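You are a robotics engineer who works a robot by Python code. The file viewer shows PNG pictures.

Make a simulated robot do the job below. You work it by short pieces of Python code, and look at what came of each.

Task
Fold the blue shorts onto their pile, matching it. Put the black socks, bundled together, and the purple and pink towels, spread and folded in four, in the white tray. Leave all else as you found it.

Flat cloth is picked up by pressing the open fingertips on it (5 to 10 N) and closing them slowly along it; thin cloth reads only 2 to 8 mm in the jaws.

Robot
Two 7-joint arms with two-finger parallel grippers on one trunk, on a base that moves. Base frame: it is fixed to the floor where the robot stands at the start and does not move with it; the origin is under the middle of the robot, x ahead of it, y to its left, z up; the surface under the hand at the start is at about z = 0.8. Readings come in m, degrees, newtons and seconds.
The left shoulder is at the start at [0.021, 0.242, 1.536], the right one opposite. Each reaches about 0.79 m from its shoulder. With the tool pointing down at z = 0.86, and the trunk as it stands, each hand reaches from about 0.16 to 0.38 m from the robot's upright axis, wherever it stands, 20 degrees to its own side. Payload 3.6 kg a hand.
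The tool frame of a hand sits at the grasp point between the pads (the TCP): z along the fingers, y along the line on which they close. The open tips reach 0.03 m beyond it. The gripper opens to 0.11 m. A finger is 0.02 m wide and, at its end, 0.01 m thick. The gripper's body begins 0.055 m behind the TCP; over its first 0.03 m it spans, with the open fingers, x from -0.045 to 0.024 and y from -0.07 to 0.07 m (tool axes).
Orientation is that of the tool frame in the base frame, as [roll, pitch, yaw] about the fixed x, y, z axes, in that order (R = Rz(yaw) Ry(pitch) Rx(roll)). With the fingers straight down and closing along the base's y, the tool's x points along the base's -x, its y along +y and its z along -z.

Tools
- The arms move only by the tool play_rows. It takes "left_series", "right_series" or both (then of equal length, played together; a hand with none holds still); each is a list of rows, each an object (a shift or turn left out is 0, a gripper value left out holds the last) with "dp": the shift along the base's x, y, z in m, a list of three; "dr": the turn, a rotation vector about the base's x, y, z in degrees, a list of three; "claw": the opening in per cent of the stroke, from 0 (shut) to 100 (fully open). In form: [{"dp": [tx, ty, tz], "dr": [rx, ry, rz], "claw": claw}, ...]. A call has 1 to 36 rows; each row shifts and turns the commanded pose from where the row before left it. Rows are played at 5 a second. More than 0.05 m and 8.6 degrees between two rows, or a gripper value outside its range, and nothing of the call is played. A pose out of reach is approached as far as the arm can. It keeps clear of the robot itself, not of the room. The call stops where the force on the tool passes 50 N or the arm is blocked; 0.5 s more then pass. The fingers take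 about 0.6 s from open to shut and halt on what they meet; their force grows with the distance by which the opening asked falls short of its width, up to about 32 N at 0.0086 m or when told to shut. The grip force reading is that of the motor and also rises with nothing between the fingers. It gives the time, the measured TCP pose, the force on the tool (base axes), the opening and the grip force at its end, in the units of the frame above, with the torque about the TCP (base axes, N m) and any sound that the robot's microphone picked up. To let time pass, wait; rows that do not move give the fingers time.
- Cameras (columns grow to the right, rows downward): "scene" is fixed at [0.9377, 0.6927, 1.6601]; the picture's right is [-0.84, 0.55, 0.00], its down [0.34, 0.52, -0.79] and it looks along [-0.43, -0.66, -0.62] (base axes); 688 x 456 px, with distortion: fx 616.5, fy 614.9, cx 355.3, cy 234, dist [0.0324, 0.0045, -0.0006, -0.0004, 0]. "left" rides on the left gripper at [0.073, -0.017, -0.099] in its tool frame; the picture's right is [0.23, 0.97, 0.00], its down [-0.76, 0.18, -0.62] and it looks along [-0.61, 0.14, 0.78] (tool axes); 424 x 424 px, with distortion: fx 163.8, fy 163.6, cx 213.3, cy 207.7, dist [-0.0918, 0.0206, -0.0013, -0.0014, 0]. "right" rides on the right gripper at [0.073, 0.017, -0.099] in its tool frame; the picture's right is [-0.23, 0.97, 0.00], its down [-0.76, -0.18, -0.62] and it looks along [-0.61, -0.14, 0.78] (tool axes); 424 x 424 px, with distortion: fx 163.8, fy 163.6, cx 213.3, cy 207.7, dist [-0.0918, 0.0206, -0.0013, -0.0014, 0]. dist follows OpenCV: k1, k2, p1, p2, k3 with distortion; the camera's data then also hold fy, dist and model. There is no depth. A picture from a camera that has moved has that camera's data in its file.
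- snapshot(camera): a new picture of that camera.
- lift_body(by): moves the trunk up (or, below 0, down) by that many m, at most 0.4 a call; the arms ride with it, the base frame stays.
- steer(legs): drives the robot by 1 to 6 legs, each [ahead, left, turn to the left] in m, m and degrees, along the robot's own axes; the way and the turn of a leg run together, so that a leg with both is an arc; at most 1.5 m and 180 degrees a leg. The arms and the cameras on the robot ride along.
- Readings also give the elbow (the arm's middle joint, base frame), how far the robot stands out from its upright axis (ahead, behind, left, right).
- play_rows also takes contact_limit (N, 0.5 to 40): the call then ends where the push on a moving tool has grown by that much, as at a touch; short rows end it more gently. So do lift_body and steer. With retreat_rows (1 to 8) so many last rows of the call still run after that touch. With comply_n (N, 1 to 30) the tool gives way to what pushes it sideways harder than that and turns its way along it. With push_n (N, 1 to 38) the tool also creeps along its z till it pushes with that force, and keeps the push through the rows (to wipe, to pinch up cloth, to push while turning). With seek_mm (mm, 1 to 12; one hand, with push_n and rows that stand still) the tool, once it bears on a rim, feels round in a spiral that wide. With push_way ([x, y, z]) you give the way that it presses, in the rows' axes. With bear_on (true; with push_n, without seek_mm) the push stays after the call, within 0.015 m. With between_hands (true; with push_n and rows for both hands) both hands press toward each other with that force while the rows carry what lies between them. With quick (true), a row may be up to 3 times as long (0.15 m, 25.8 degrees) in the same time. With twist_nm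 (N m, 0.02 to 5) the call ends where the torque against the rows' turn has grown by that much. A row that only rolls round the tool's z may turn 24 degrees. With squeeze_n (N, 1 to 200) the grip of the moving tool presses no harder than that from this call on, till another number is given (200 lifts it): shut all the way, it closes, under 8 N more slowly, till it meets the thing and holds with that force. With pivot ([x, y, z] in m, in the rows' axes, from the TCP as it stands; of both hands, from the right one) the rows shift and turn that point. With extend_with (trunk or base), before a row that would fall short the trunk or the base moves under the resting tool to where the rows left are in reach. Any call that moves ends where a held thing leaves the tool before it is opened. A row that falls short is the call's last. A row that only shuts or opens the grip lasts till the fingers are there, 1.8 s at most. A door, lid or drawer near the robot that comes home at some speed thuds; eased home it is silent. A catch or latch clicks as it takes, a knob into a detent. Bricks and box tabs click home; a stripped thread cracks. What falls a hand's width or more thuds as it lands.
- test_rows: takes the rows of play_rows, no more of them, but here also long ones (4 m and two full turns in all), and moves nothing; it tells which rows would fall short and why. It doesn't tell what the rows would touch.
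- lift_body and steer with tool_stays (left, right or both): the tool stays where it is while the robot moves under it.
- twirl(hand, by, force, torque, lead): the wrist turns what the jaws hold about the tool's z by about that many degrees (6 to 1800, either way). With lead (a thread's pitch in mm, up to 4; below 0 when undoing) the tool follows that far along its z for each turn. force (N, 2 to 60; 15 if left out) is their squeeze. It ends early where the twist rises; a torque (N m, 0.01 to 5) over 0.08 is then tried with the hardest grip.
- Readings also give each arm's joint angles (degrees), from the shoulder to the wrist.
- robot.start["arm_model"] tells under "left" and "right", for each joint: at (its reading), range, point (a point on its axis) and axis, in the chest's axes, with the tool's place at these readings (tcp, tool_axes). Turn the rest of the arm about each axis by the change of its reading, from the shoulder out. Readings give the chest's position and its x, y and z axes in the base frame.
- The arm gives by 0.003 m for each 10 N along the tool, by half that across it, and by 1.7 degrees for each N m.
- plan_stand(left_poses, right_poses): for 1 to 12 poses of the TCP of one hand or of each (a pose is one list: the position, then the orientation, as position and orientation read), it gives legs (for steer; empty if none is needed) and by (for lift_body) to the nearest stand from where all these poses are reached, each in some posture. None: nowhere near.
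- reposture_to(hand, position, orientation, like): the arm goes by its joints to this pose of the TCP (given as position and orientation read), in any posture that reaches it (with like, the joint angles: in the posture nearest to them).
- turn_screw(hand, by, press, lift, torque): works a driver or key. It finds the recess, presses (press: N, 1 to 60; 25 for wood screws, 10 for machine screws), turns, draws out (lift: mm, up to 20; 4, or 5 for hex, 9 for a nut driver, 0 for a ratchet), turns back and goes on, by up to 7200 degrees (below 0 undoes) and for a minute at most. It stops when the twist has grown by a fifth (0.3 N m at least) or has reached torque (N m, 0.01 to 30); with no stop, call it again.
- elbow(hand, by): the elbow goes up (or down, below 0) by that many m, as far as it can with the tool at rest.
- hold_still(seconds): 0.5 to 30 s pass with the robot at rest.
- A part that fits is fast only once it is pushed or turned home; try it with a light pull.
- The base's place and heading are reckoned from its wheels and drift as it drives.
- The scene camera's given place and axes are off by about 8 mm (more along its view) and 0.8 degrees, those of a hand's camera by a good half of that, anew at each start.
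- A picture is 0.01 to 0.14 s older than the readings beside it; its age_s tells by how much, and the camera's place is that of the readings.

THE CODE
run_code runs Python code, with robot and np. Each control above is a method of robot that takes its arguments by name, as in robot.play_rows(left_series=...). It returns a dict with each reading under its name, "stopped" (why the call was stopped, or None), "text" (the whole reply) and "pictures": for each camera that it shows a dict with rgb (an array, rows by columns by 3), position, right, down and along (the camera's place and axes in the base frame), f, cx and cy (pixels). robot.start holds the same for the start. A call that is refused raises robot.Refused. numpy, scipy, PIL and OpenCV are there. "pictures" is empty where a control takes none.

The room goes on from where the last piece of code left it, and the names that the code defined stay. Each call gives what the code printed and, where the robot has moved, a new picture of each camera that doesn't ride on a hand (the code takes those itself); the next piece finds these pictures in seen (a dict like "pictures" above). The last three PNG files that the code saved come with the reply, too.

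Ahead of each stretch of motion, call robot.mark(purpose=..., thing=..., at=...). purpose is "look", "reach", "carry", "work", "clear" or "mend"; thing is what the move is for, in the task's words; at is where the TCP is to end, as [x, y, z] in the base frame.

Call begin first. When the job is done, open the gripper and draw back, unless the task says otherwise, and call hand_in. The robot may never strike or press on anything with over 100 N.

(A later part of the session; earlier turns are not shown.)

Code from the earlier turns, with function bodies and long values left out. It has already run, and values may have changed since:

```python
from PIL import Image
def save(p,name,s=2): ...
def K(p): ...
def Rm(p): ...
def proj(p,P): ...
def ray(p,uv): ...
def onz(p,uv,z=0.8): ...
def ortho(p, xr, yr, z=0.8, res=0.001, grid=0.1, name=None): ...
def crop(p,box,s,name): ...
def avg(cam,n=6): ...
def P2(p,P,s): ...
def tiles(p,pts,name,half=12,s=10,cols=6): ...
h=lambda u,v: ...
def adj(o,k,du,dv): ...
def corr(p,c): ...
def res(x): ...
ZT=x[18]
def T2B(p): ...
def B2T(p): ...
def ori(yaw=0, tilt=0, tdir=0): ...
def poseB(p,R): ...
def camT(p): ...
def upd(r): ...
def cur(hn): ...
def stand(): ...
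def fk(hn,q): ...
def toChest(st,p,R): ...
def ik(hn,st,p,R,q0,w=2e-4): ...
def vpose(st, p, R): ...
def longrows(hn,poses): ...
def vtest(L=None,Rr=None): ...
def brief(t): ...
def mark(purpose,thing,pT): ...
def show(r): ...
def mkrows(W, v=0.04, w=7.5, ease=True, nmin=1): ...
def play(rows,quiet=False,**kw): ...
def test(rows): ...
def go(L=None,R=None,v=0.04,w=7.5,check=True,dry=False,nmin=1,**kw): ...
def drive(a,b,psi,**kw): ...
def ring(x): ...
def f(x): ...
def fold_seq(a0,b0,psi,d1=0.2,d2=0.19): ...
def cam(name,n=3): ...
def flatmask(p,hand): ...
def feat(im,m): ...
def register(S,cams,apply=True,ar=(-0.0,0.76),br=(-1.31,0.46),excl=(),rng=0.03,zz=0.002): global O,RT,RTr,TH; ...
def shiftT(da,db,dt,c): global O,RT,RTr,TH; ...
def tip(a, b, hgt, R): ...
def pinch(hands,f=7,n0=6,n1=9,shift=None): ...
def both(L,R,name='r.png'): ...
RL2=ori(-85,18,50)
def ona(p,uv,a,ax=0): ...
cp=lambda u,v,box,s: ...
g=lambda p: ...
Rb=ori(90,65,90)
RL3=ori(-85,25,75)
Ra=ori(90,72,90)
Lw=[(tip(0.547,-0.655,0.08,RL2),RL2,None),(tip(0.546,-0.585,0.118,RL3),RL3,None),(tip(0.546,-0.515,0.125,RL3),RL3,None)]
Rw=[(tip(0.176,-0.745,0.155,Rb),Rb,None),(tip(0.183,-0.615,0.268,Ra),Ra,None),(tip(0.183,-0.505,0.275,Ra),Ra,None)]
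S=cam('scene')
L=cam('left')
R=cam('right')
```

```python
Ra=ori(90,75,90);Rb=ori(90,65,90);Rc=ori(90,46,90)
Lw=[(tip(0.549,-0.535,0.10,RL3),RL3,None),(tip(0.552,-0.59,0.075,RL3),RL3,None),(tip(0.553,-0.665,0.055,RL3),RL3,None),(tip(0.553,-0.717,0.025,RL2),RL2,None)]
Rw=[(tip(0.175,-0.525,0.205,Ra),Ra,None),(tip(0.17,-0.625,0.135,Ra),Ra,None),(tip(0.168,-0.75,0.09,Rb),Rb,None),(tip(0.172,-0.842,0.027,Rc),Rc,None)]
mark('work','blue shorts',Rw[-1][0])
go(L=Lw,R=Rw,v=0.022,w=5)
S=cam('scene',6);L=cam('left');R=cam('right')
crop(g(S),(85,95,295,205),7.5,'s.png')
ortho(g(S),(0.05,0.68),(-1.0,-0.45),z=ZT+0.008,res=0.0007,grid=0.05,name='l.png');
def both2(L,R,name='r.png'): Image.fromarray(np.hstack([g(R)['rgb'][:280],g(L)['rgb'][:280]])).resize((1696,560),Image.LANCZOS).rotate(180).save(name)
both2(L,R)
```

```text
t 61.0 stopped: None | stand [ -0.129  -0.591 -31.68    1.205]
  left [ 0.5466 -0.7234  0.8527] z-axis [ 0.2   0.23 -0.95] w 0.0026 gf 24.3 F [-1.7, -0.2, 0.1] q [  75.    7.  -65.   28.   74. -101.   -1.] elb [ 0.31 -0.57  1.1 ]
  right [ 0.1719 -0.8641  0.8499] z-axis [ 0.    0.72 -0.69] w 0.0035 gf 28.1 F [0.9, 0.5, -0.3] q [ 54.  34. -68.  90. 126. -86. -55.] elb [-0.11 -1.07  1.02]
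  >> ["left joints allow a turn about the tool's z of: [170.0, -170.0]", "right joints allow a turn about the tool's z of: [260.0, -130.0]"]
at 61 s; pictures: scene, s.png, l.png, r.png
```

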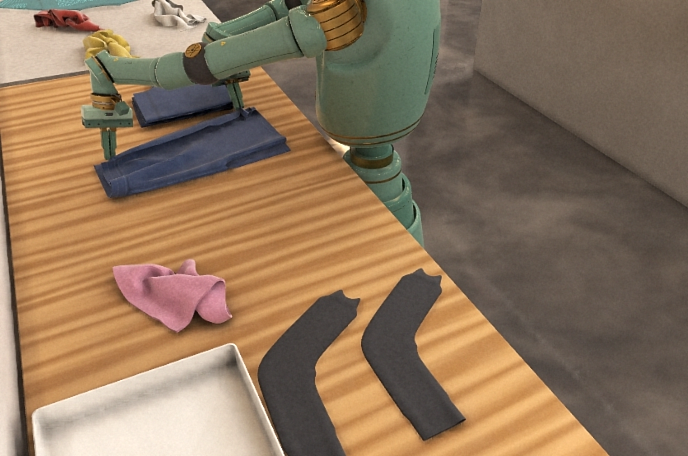

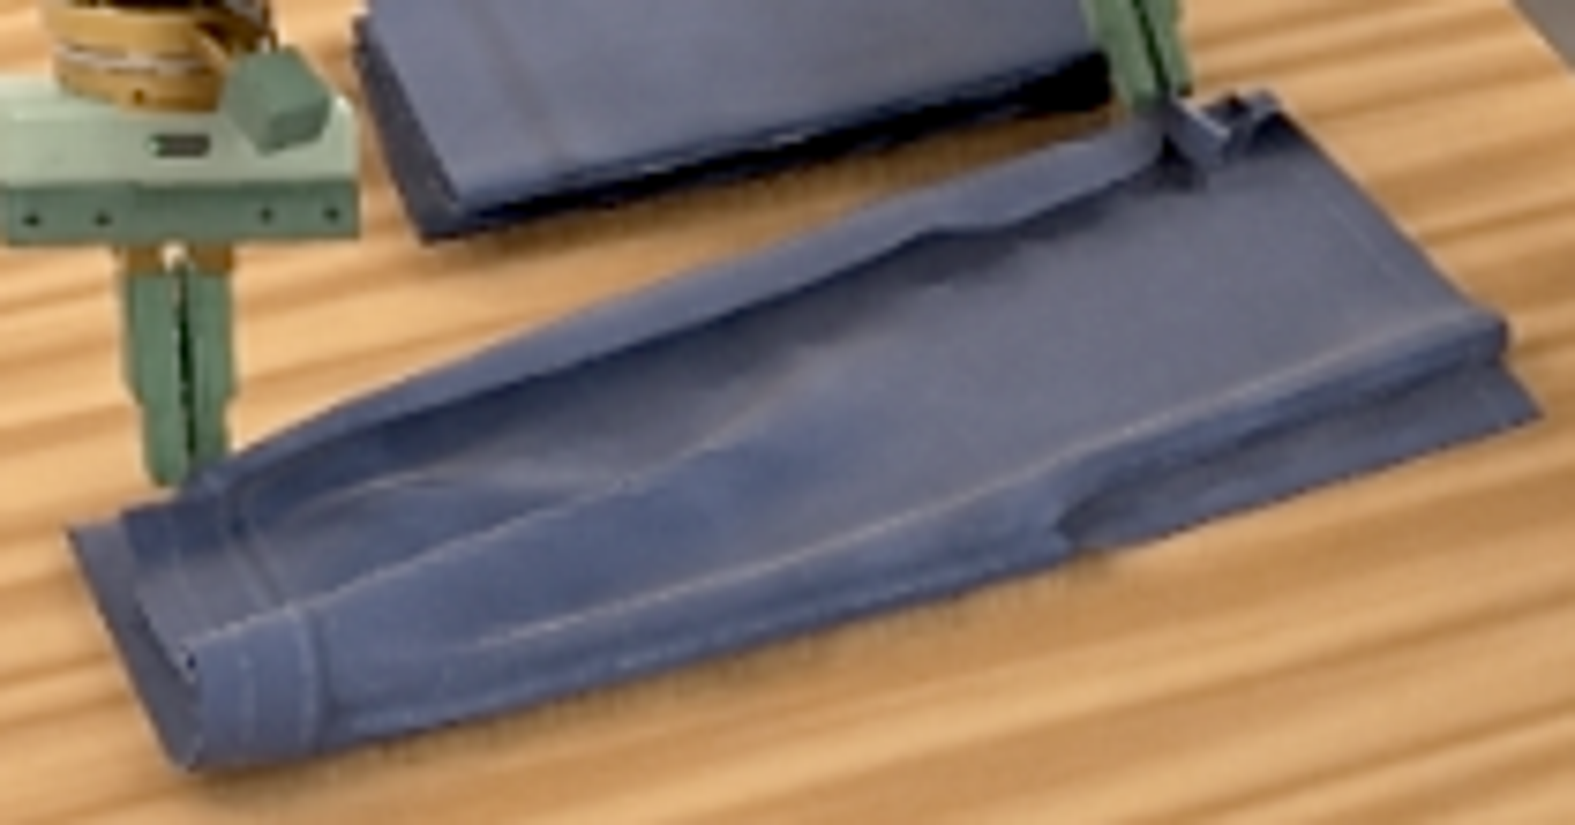

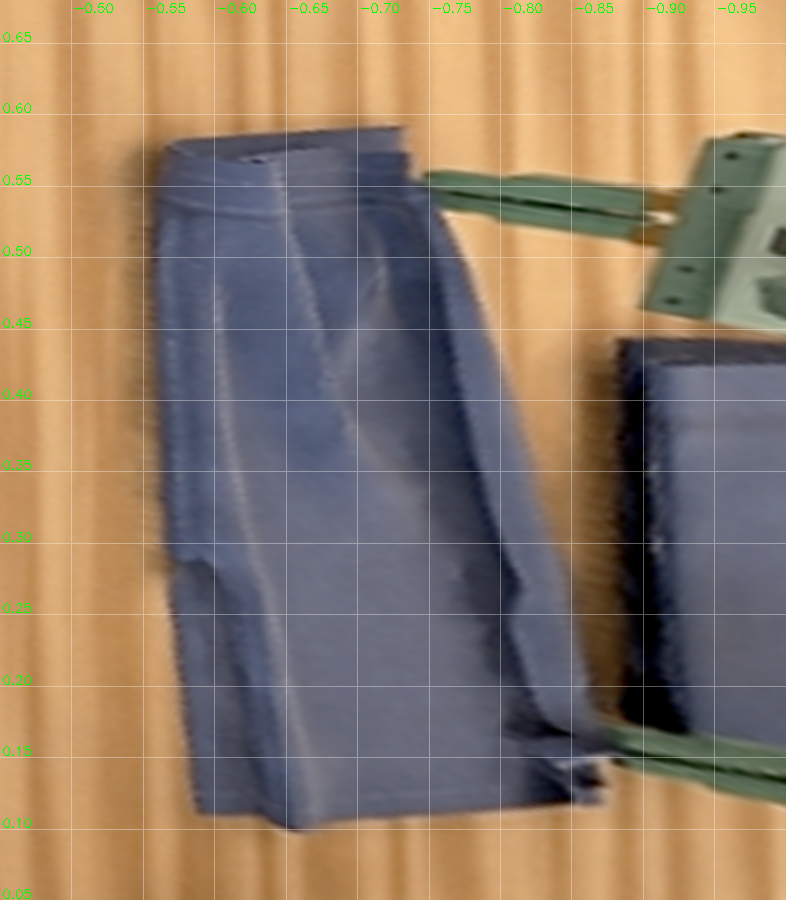

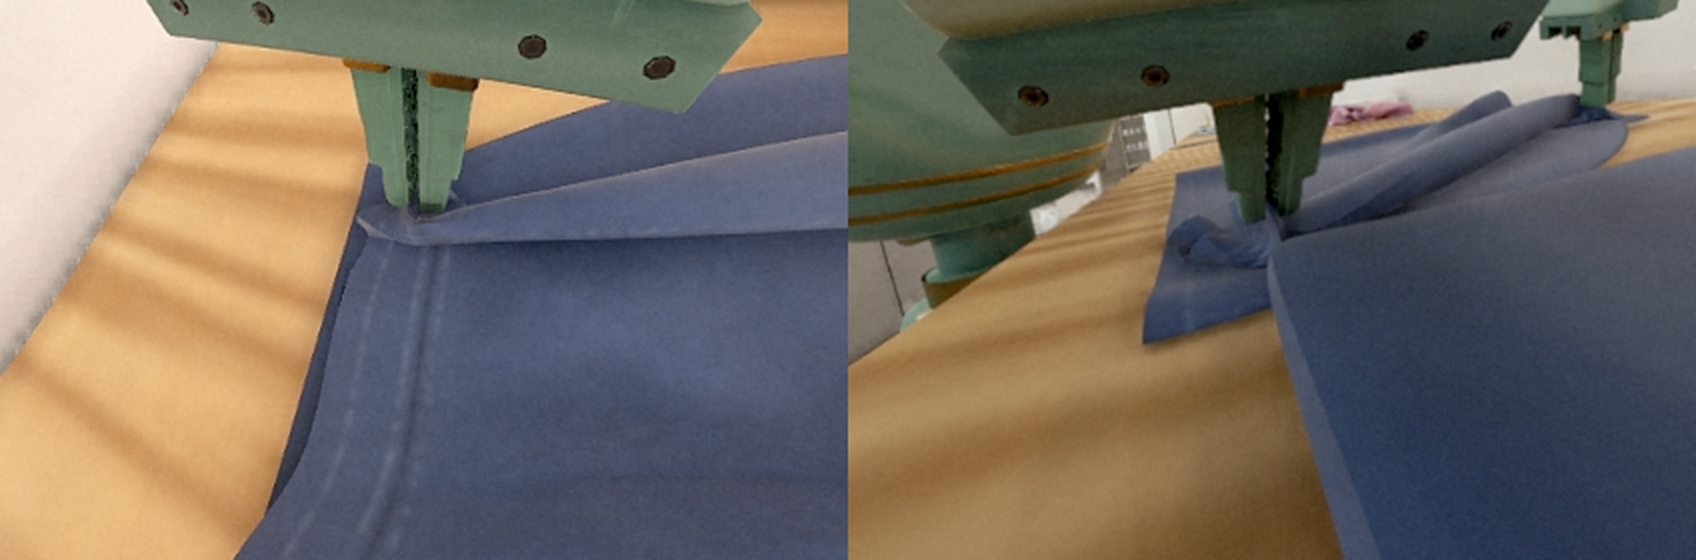

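```python
mark('clear','blue shorts',[0.2,-0.9,0.97])
pl,Rl=cur('left');pr,Rr_=cur('right')
rows={'left_series':[{'claw':15},{'claw':30},{'claw':40}],'right_series':[{'claw':15},{'claw':30},{'claw':40}]}
RLc=ori(-85,10,20);RRc=ori(90,25,90)
Lw=[(pl+[0,-0.004,0.003],Rl,38),(pl+[0,-0.018,0.035],Rl,45),(pl+[-0.08,0.02,0.14],RLc,52)]
Rw=[(pr+[0,-0.004,0.003],Rr_,38),(pr+[0,-0.028,0.035],Rr_,45),(pr+[0.04,-0.03,0.14],RRc,52)]
play({'left_series':[{'claw':12},{'claw':25}],'right_series':[{'claw':12},{'claw':25}]},quiet=True)
go(L=Lw,R=Rw,v=0.025,w=5)
S=cam('scene',6);L=cam('left');R=cam('right')
crop(g(S),(85,95,295,205),7.5,'s.png')
ortho(g(S),(0.05,0.68),(-1.0,-0.45),z=ZT+0.008,res=0.0007,grid=0.05,name='l.png');
both2(L,R)
```

```text
t 73.7 stopped: None | stand [ -0.129  -0.591 -31.68    1.205]
  left [ 0.467  -0.7034  0.9924] z-axis [ 0.17  0.07 -0.98] w 0.0557 gf 0.0 F [0.0, -0.4, -0.1] q [  75.   30.  -58.   85.  110. -139.   43.] elb [ 0.35 -0.45  1.11]
  right [ 0.212  -0.8942  0.9903] z-axis [ 0.    0.42 -0.91] w 0.0557 gf 0.0 F [-0.6, -0.4, -0.6] q [  81.   33.  -75.   98.  130. -102.  -27.] elb [-0.05 -1.1   1.13]
  >> ["left joints allow a turn about the tool's z of: [220.0, -140.0]", "right joints allow a turn about the tool's z of: [240.0, -180.0]"]
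at 74 s; pictures: scene, s.png, l.png, r.png
```

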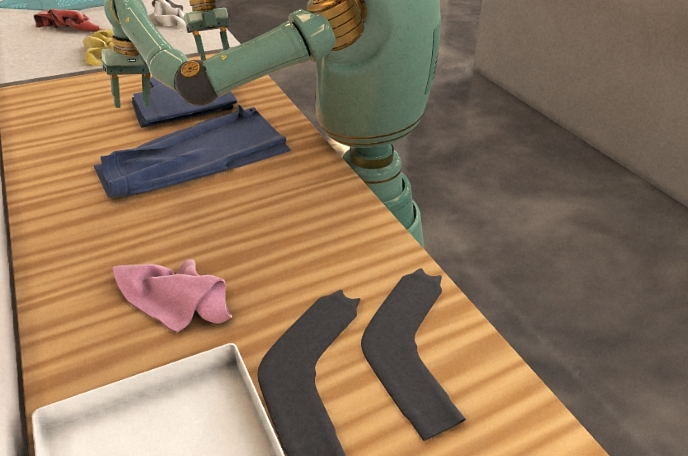

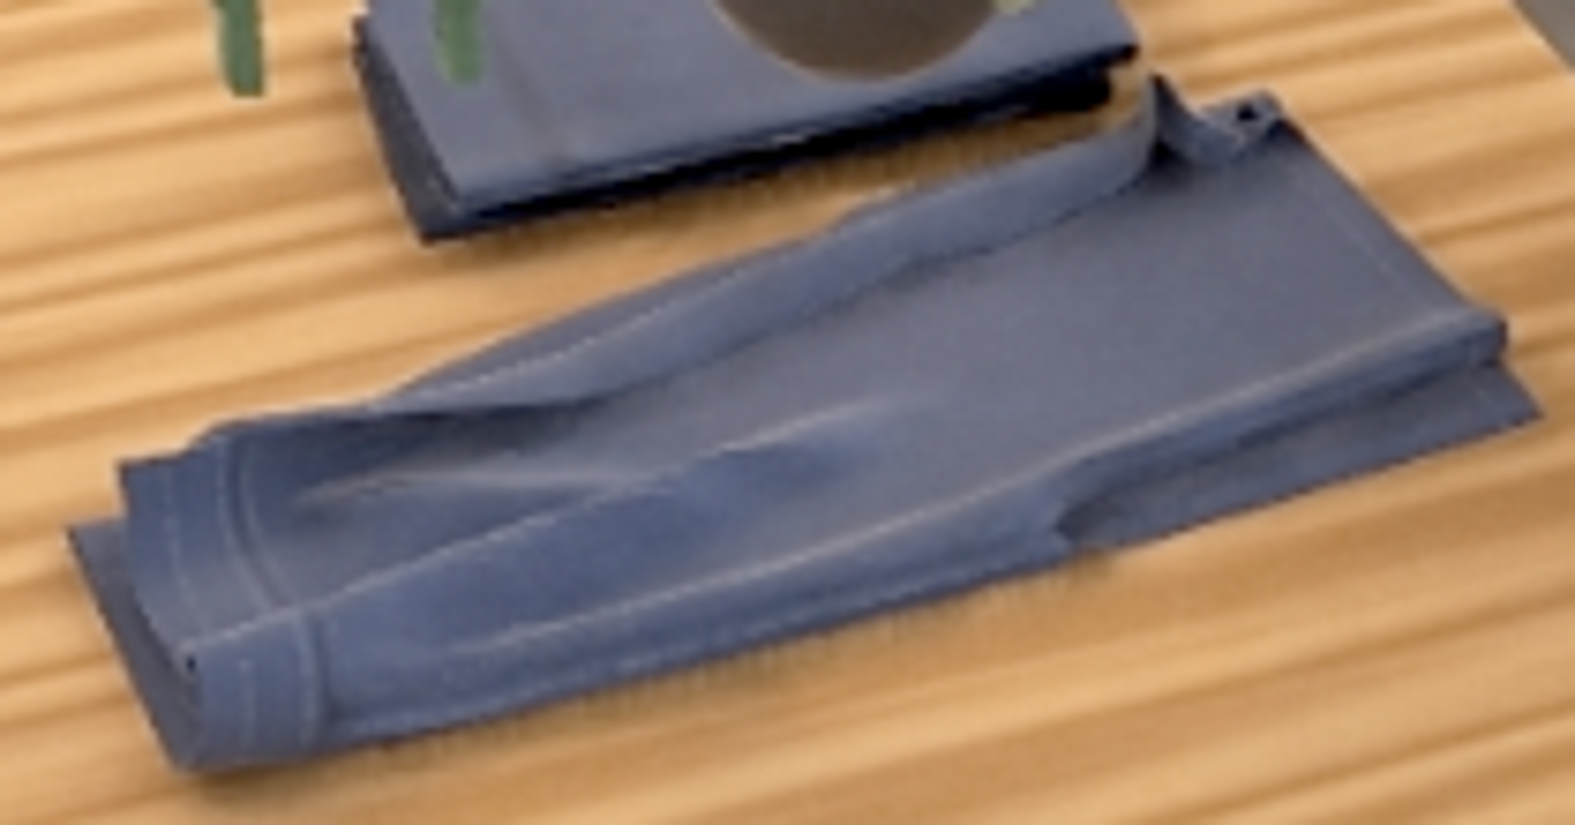

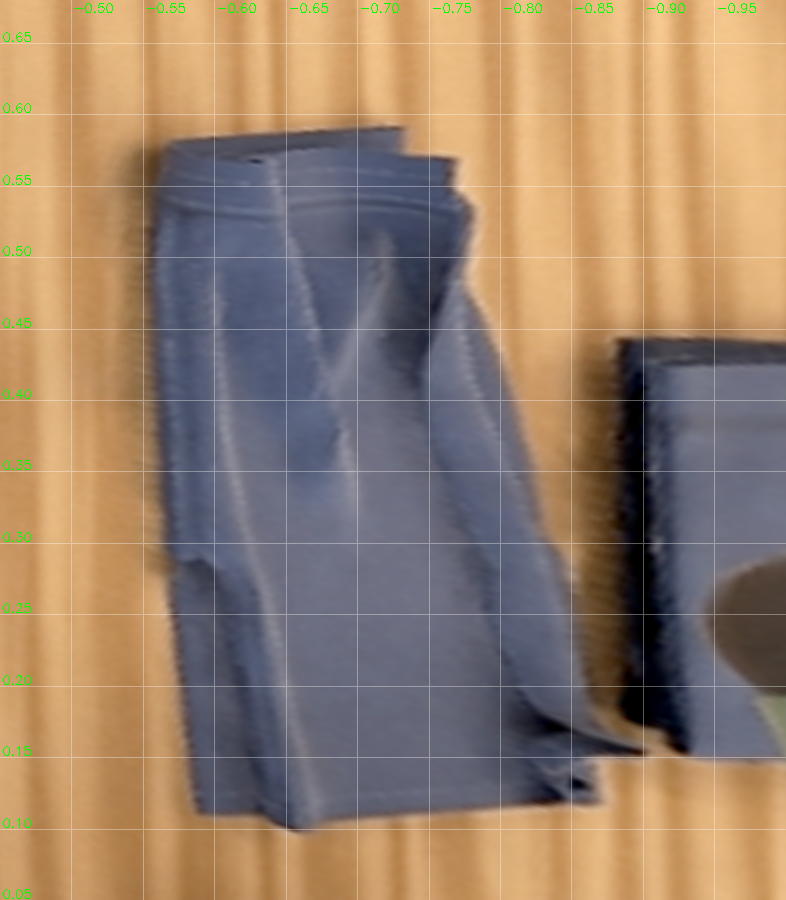

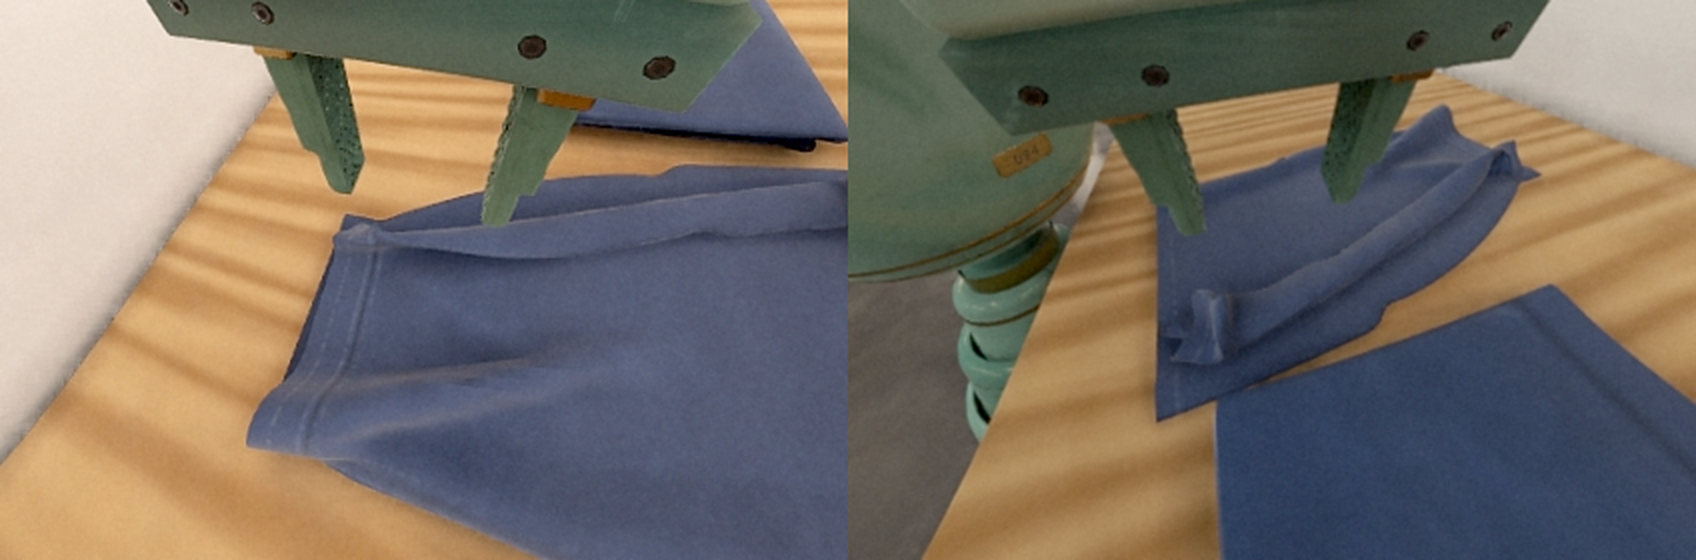

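```python
L=cam('left',8);R=cam('right',8)
def zr(p,box,s,name):
    im=Image.fromarray(g(p)['rgb']).crop(box); im.resize((int(im.width*s),int(im.height*s)),Image.BICUBIC).rotate(180).save(name)
zr(L,(0,20,320,220),5,'l.png'); zr(R,(60,55,290,240),6.5,'r.png')
a=ortho(g(L),(0.05,0.68),(-0.95,-0.45),z=ZT+0.008,res=0.0007,grid=0.05);b=ortho(g(R),(0.05,0.68),(-0.95,-0.45),z=ZT+0.008,res=0.0007,grid=0.05)
Image.fromarray(np.hstack([a,b])).save('s.png')
```

```text
at 74 s; pictures: l.png, r.png, s.png
```

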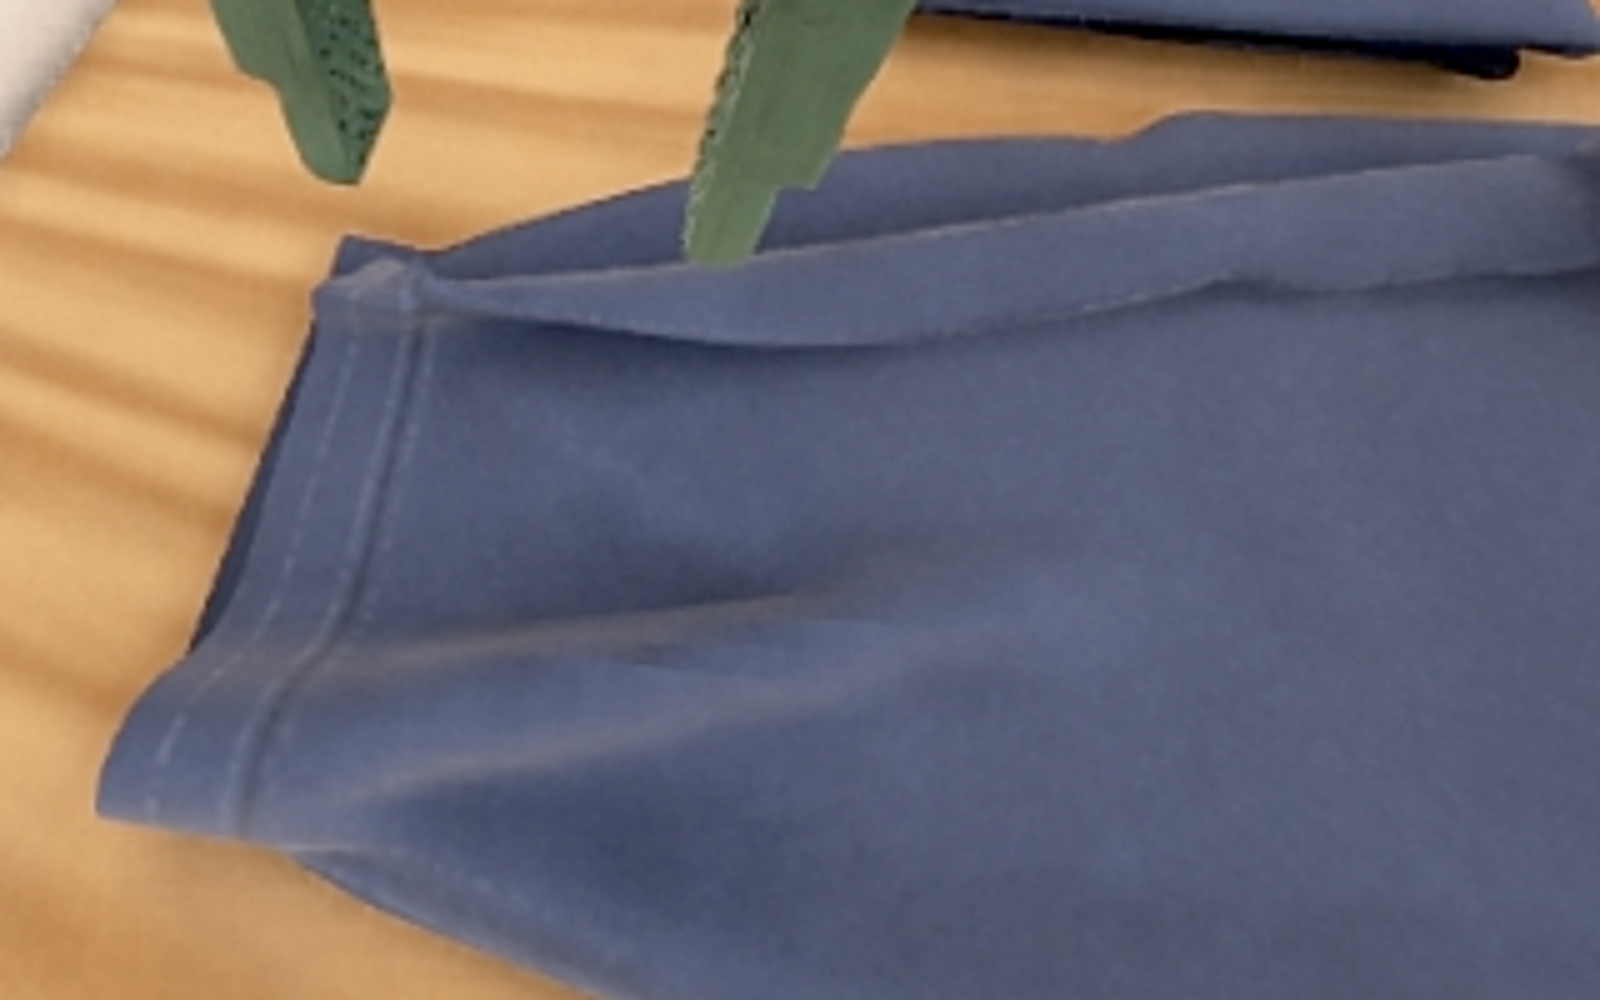

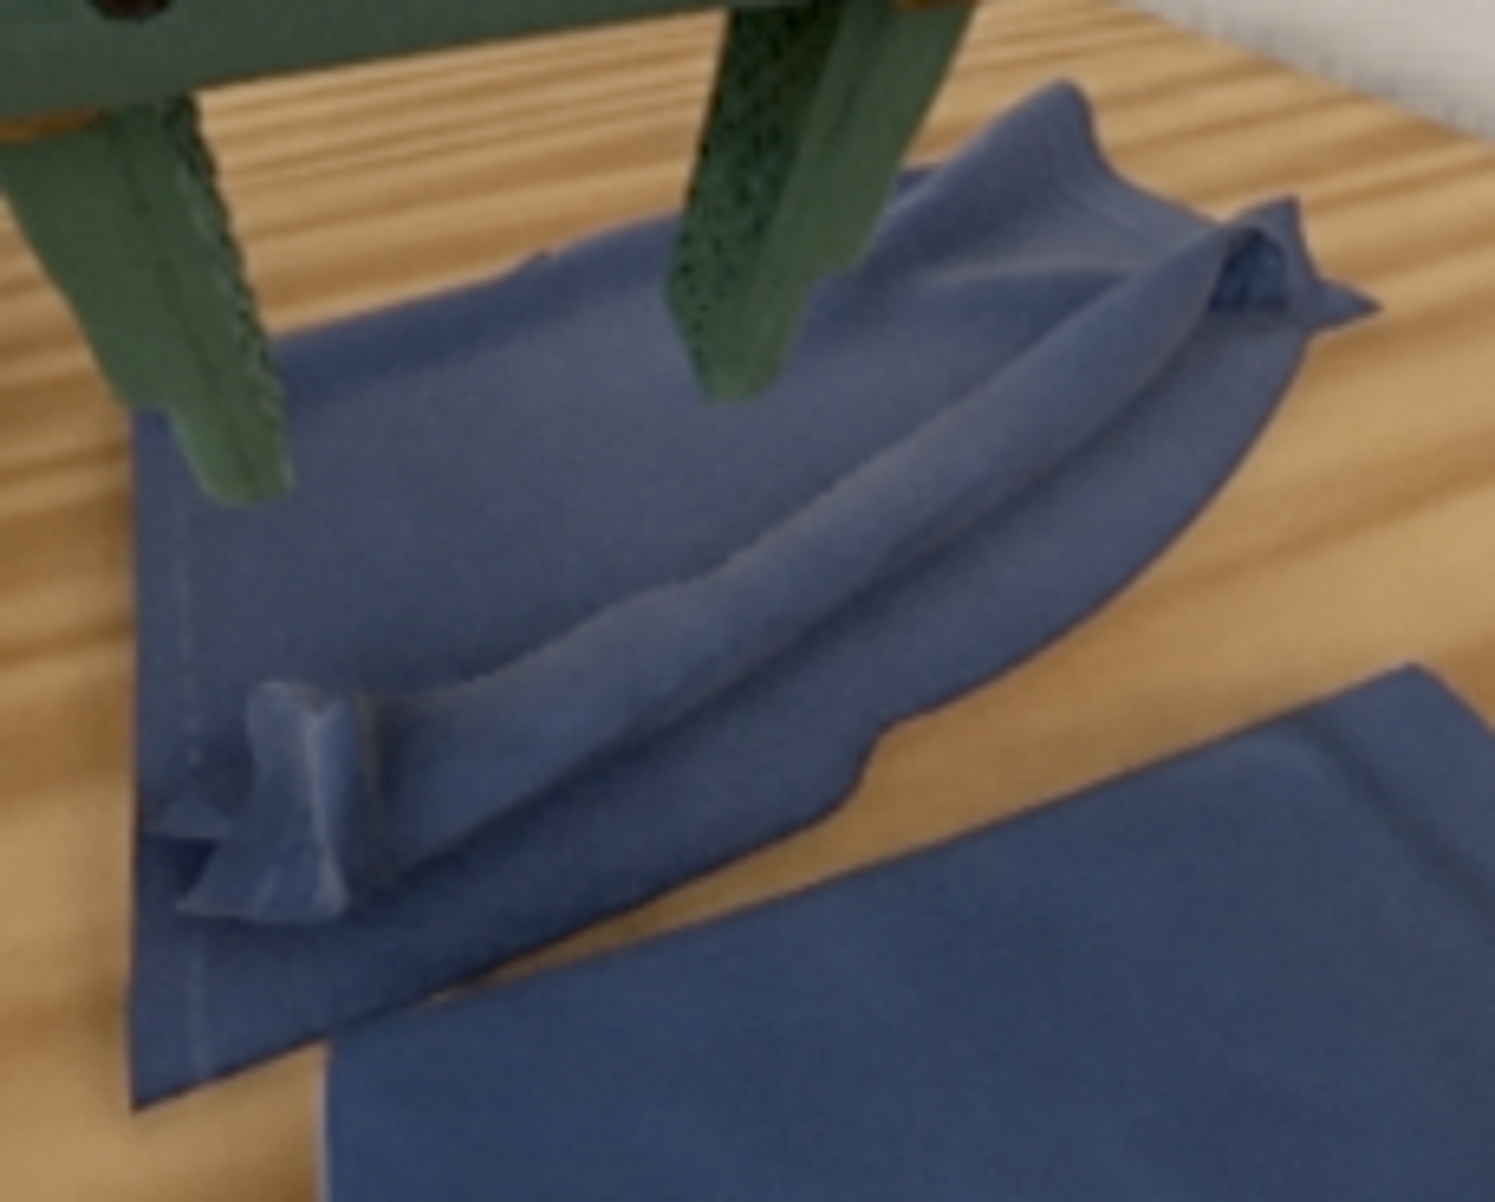

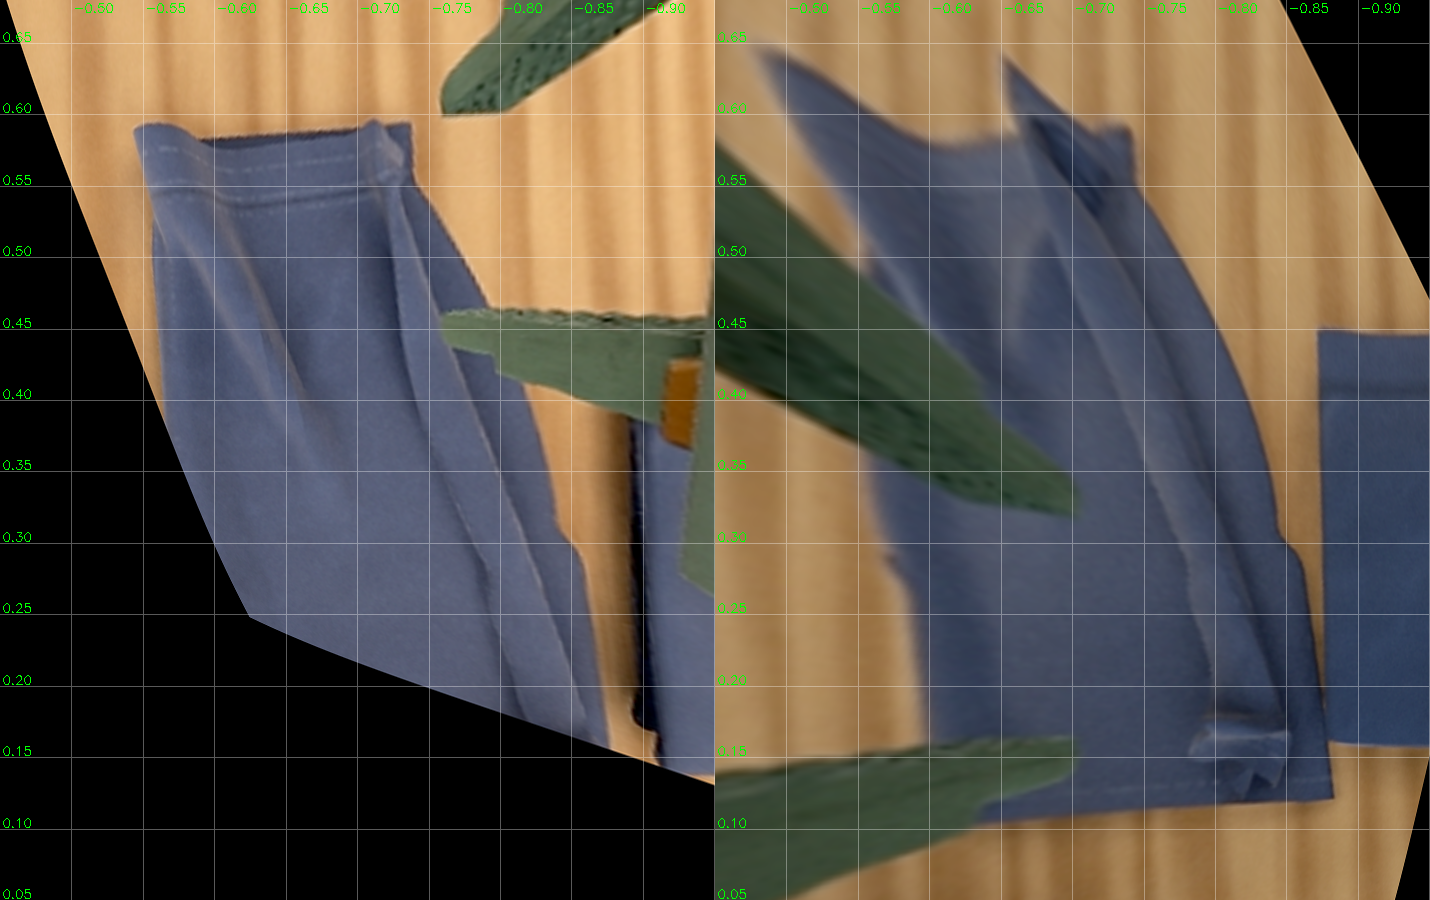

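```python
mark('reach','blue shorts',[0.35,-0.62,0.99])
r=drive(-0.14,-0.74,0)
S=cam('scene');L=cam('left');R=cam('right')
register(S,{'left':L,'right':R},excl=[(0.05,0.62,-0.9,-0.52)])
print(stand(),cur('left')[0],cur('right')[0])
L=cam('left');R=cam('right');both2(L,R)
a=ortho(g(L),(0.05,0.68),(-0.95,-0.45),z=ZT+0.008,res=0.0007,grid=0.05);b=ortho(g(R),(0.05,0.68),(-0.95,-0.45),z=ZT+0.008,res=0.0007,grid=0.05)
Image.fromarray(np.hstack([a,b])).save('s.png')
```

```text
t 75.9 stopped: None | stand [-0.139 -0.733 -1.18   1.205]
  left [ 0.4296 -0.526   0.9916] z-axis [ 0.11  0.14 -0.98] w 0.0557 gf 0.1 F [0.0, -0.4, 0.0] q [  75.   30.  -58.   85.  110. -139.   43.] elb [ 0.2  -0.37  1.11]
  right [ 0.3081 -0.8199  0.9897] z-axis [-0.21  0.37 -0.91] w 0.0557 gf 0.1 F [-0.2, -0.7, -0.6] q [  81.   33.  -75.   98.  130. -102.  -27.] elb [ 0.19 -1.13  1.13]
register: da -0.0167 db 0.0053 dpsi 0.51 about [ 0.4668 -0.4204] ncc 0.87 18649
(np.float64(-0.15310741335027425), np.float64(-0.7335404654922674), np.float64(-0.6746201471183655), 1.2046) [ 0.4138 -0.521   0.9916] [ 0.295  -0.816   0.9897]
at 76 s; pictures: scene, r.png, s.png
```

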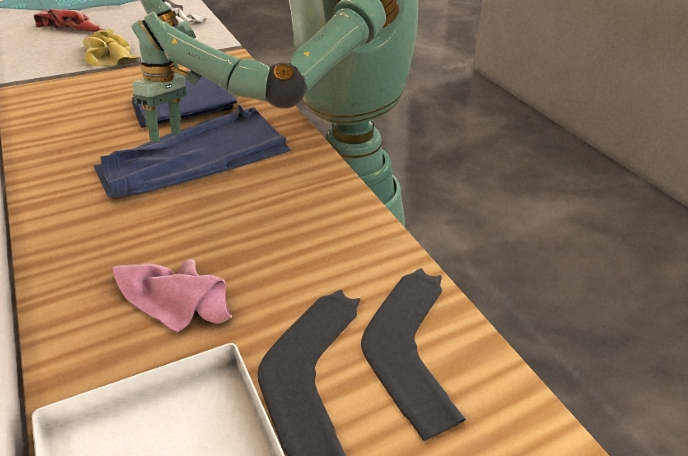

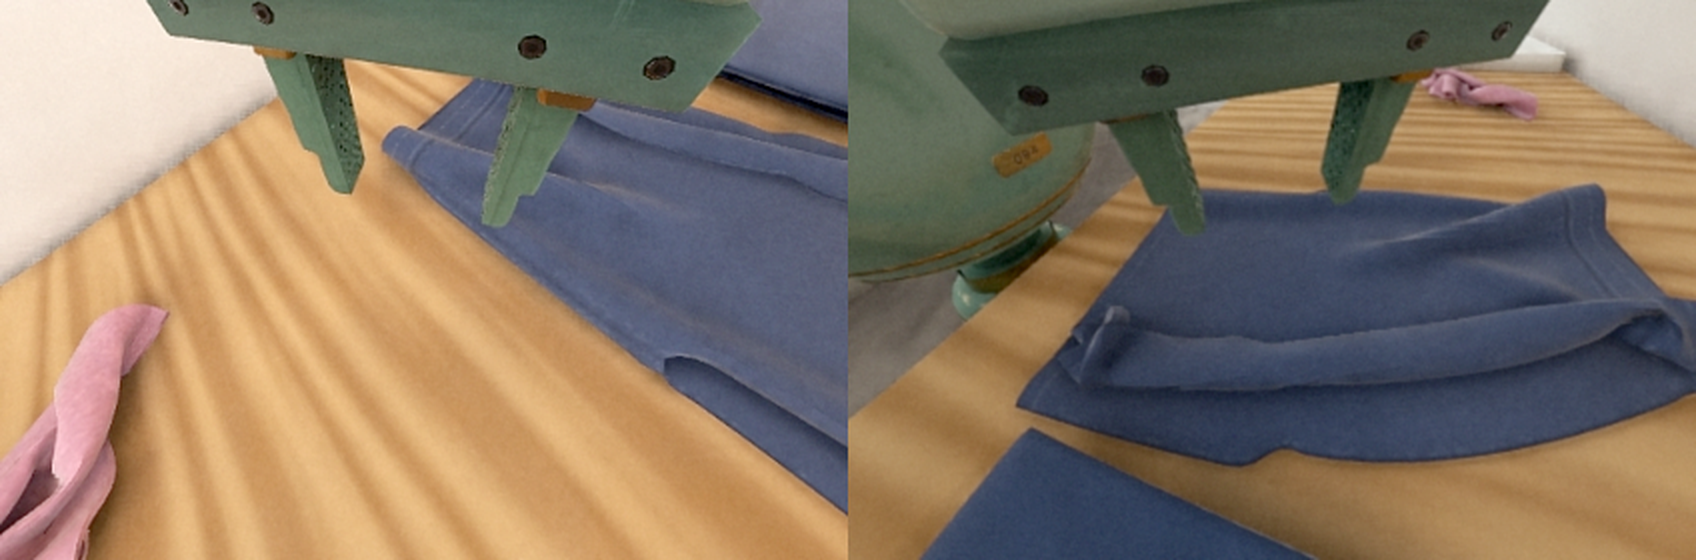

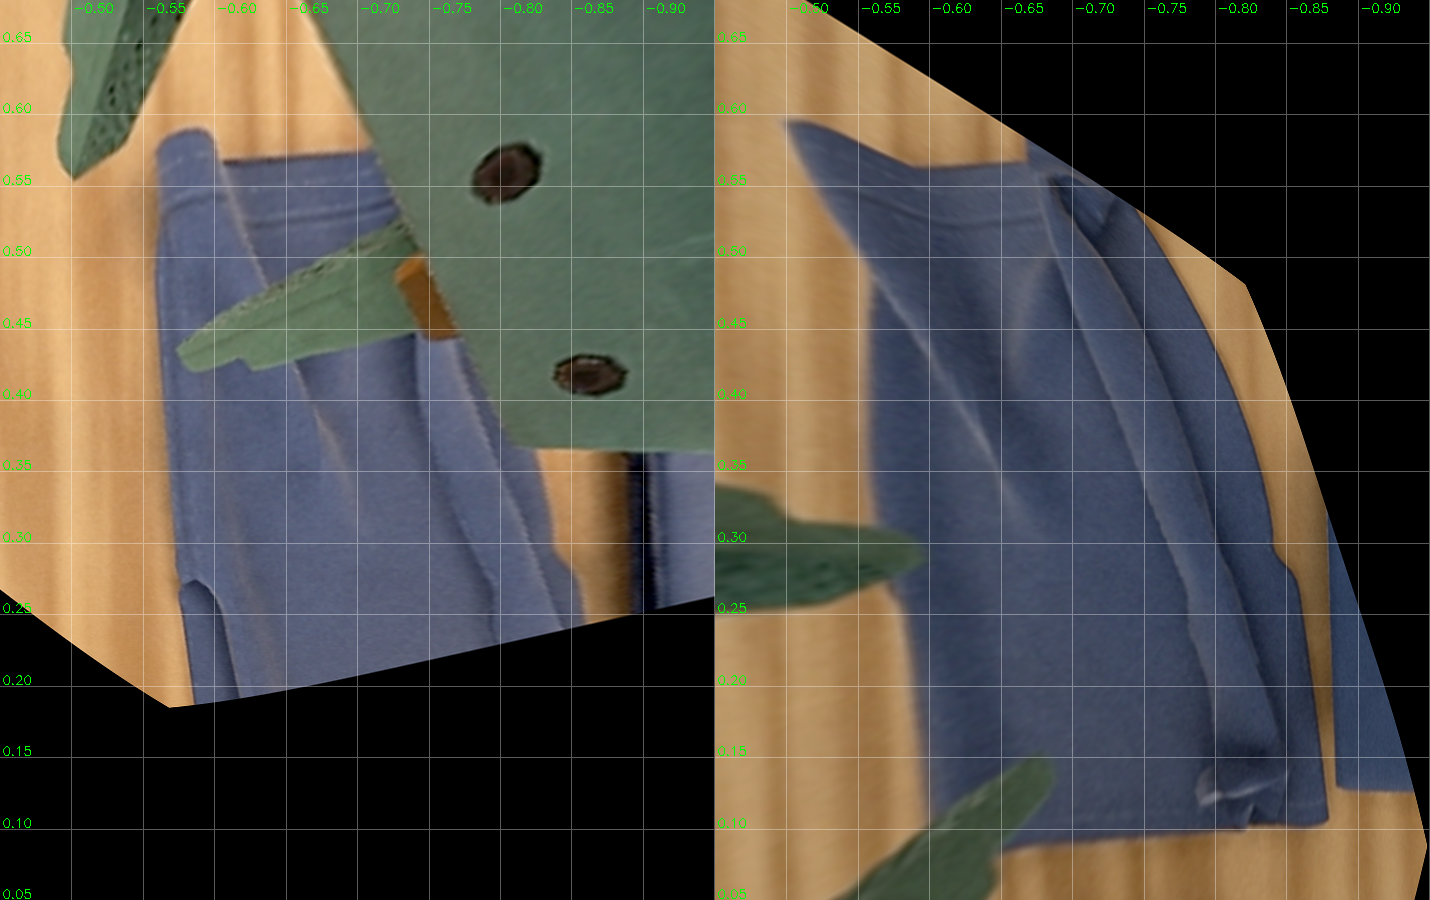

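```python
shiftT(0.014,0,0,np.array([0.3,-0.7]))
RLp=ori(-85,28,-85); RRw=ori(106,12,106); RRe=ori(106,3,106)
Lw=[(tip(0.37,-0.59,0.07,RLp),RLp,70),(tip(0.36,-0.608,0.022,RLp),RLp,70)]
Rw=[(tip(0.345,-0.735,0.07,RRw),RRw,75),(tip(0.35,-0.722,0.018,RRw),RRw,75)]
mark('reach','blue shorts',Rw[-1][0])
go(L=Lw,R=Rw,v=0.03,w=6)
still=lambda n:[{'dp':[0,0,0]} for i in range(n)]
mark('work','blue shorts',cur('left')[0]-[0,0,0.012])
play({'left_series':still(5)},push_n=10,push_way=[0,0,-1],bear_on=True)
L=cam('left');R=cam('right');both2(L,R)
```

```text
t 78.6 stopped: None | stand [-0.139 -0.734 -0.575  1.205]
  left [ 0.3578 -0.5942  0.8487] z-axis [ 0.04 -0.47 -0.88] w 0.0757 gf 0.1 F [-0.2, -0.3, 0.1] q [  39.   26.  -33.   91.   94. -105.  -18.] elb [ 0.1  -0.37  0.97]
  right [ 0.3514 -0.7275  0.8453] z-axis [-0.06  0.2  -0.98] w 0.0838 gf 0.1 F [-0.2, -0.4, -0.3] q [ 72.  10. -84.  73. 101. -90. -19.] elb [ 0.21 -1.01  1.07]
  >> ["left joints allow a turn about the tool's z of: [150.0, -190.0]", "right joints allow a turn about the tool's z of: [220.0, -150.0]"]
t 79.9 stopped: None | stand [-0.139 -0.734 -0.575  1.205]
  left [ 0.3579 -0.5937  0.8351] z-axis [ 0.04 -0.47 -0.88] w 0.0757 gf 0.1 F [-1.7, -0.1, 10.1] q [  38.   26.  -33.   89.   92. -102.  -21.] elb [ 0.09 -0.38  0.97]
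  right [ 0.351  -0.7278  0.8459] z-axis [-0.06  0.2  -0.98] w 0.0838 gf 0.0 F [0.0, -0.4, -0.2] q [ 72.  10. -84.  73. 101. -90. -19.] elb [ 0.21 -1.01  1.07]
  >> ["left joints allow a turn about the tool's z of: [150.0, -190.0]"]
at 80 s; pictures: scene, r.png
```

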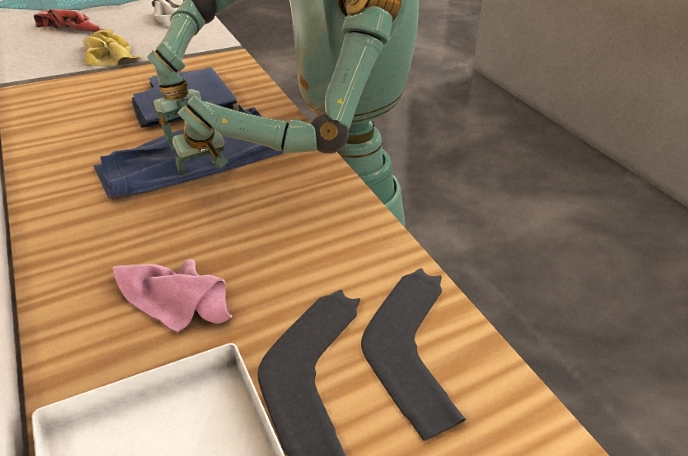

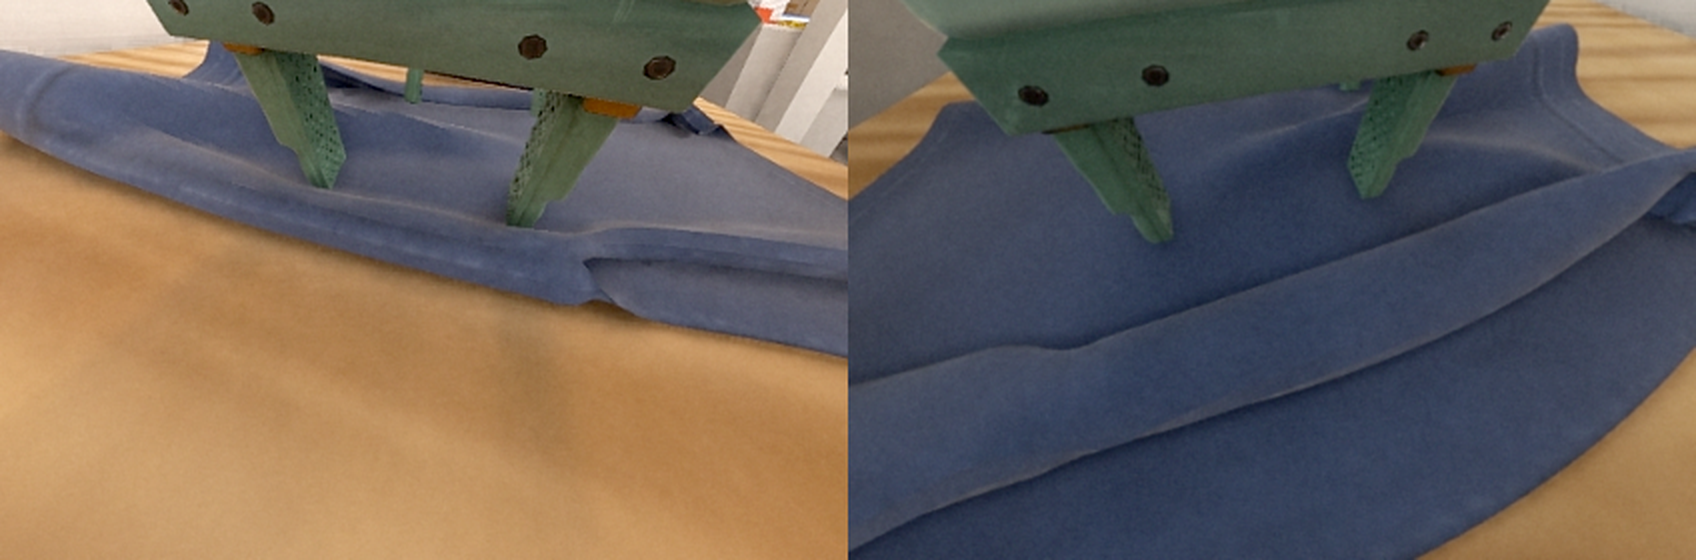

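```python
def wipe(hn,pts,f=2.0,n0=3,v=0.013):
    # pts: [(a,b,R)] of the fingertips; the height is left to the push
    p0,R0=cur(hn); h0=(p0+0.03*R0.apply([0,0,1]))[2]-ZT-0.008*abs(R0.apply([1,0,0])[2])
    rows=mkrows({hn:[(tip(a,b,h0,Rw_),Rw_,None) for a,b,Rw_ in pts]},v=v,w=4)
    t=test(rows); assert 'every row' in t,t
    rows[hn+'_series']=still(n0)+rows[hn+'_series']
    return play(rows,push_n=f,push_way=[0,0,-1])
mark('work','blue shorts',tip(0.385,-0.848,0.008,RRe))
wipe('right',[(0.385,-0.848,RRe)])
S=cam('scene',6);L=cam('left');R=cam('right');both2(L,R);crop(g(S),(85,95,295,205),7.5,'s.png')
```

```text
t 83.2 stopped: None | stand [-0.139 -0.734 -0.575  1.205]
  left [ 0.3581 -0.5935  0.8351] z-axis [ 0.04 -0.47 -0.88] w 0.0757 gf 0.0 F [-2.2, -0.1, 10.4] q [  38.   26.  -33.   89.   92. -102.  -21.] elb [ 0.09 -0.37  0.97]
  right [ 0.3848 -0.8489  0.8333] z-axis [-0.01  0.04 -1.  ] w 0.0826 gf 0.1 F [0.0, -0.4, 0.0] q [ 73.  22. -85.  75. 100. -94. -25.] elb [ 0.2  -1.07  1.08]
  >> ["right joints allow a turn about the tool's z of: [200.0, -140.0]"]
at 83 s; pictures: scene, r.png, s.png
```

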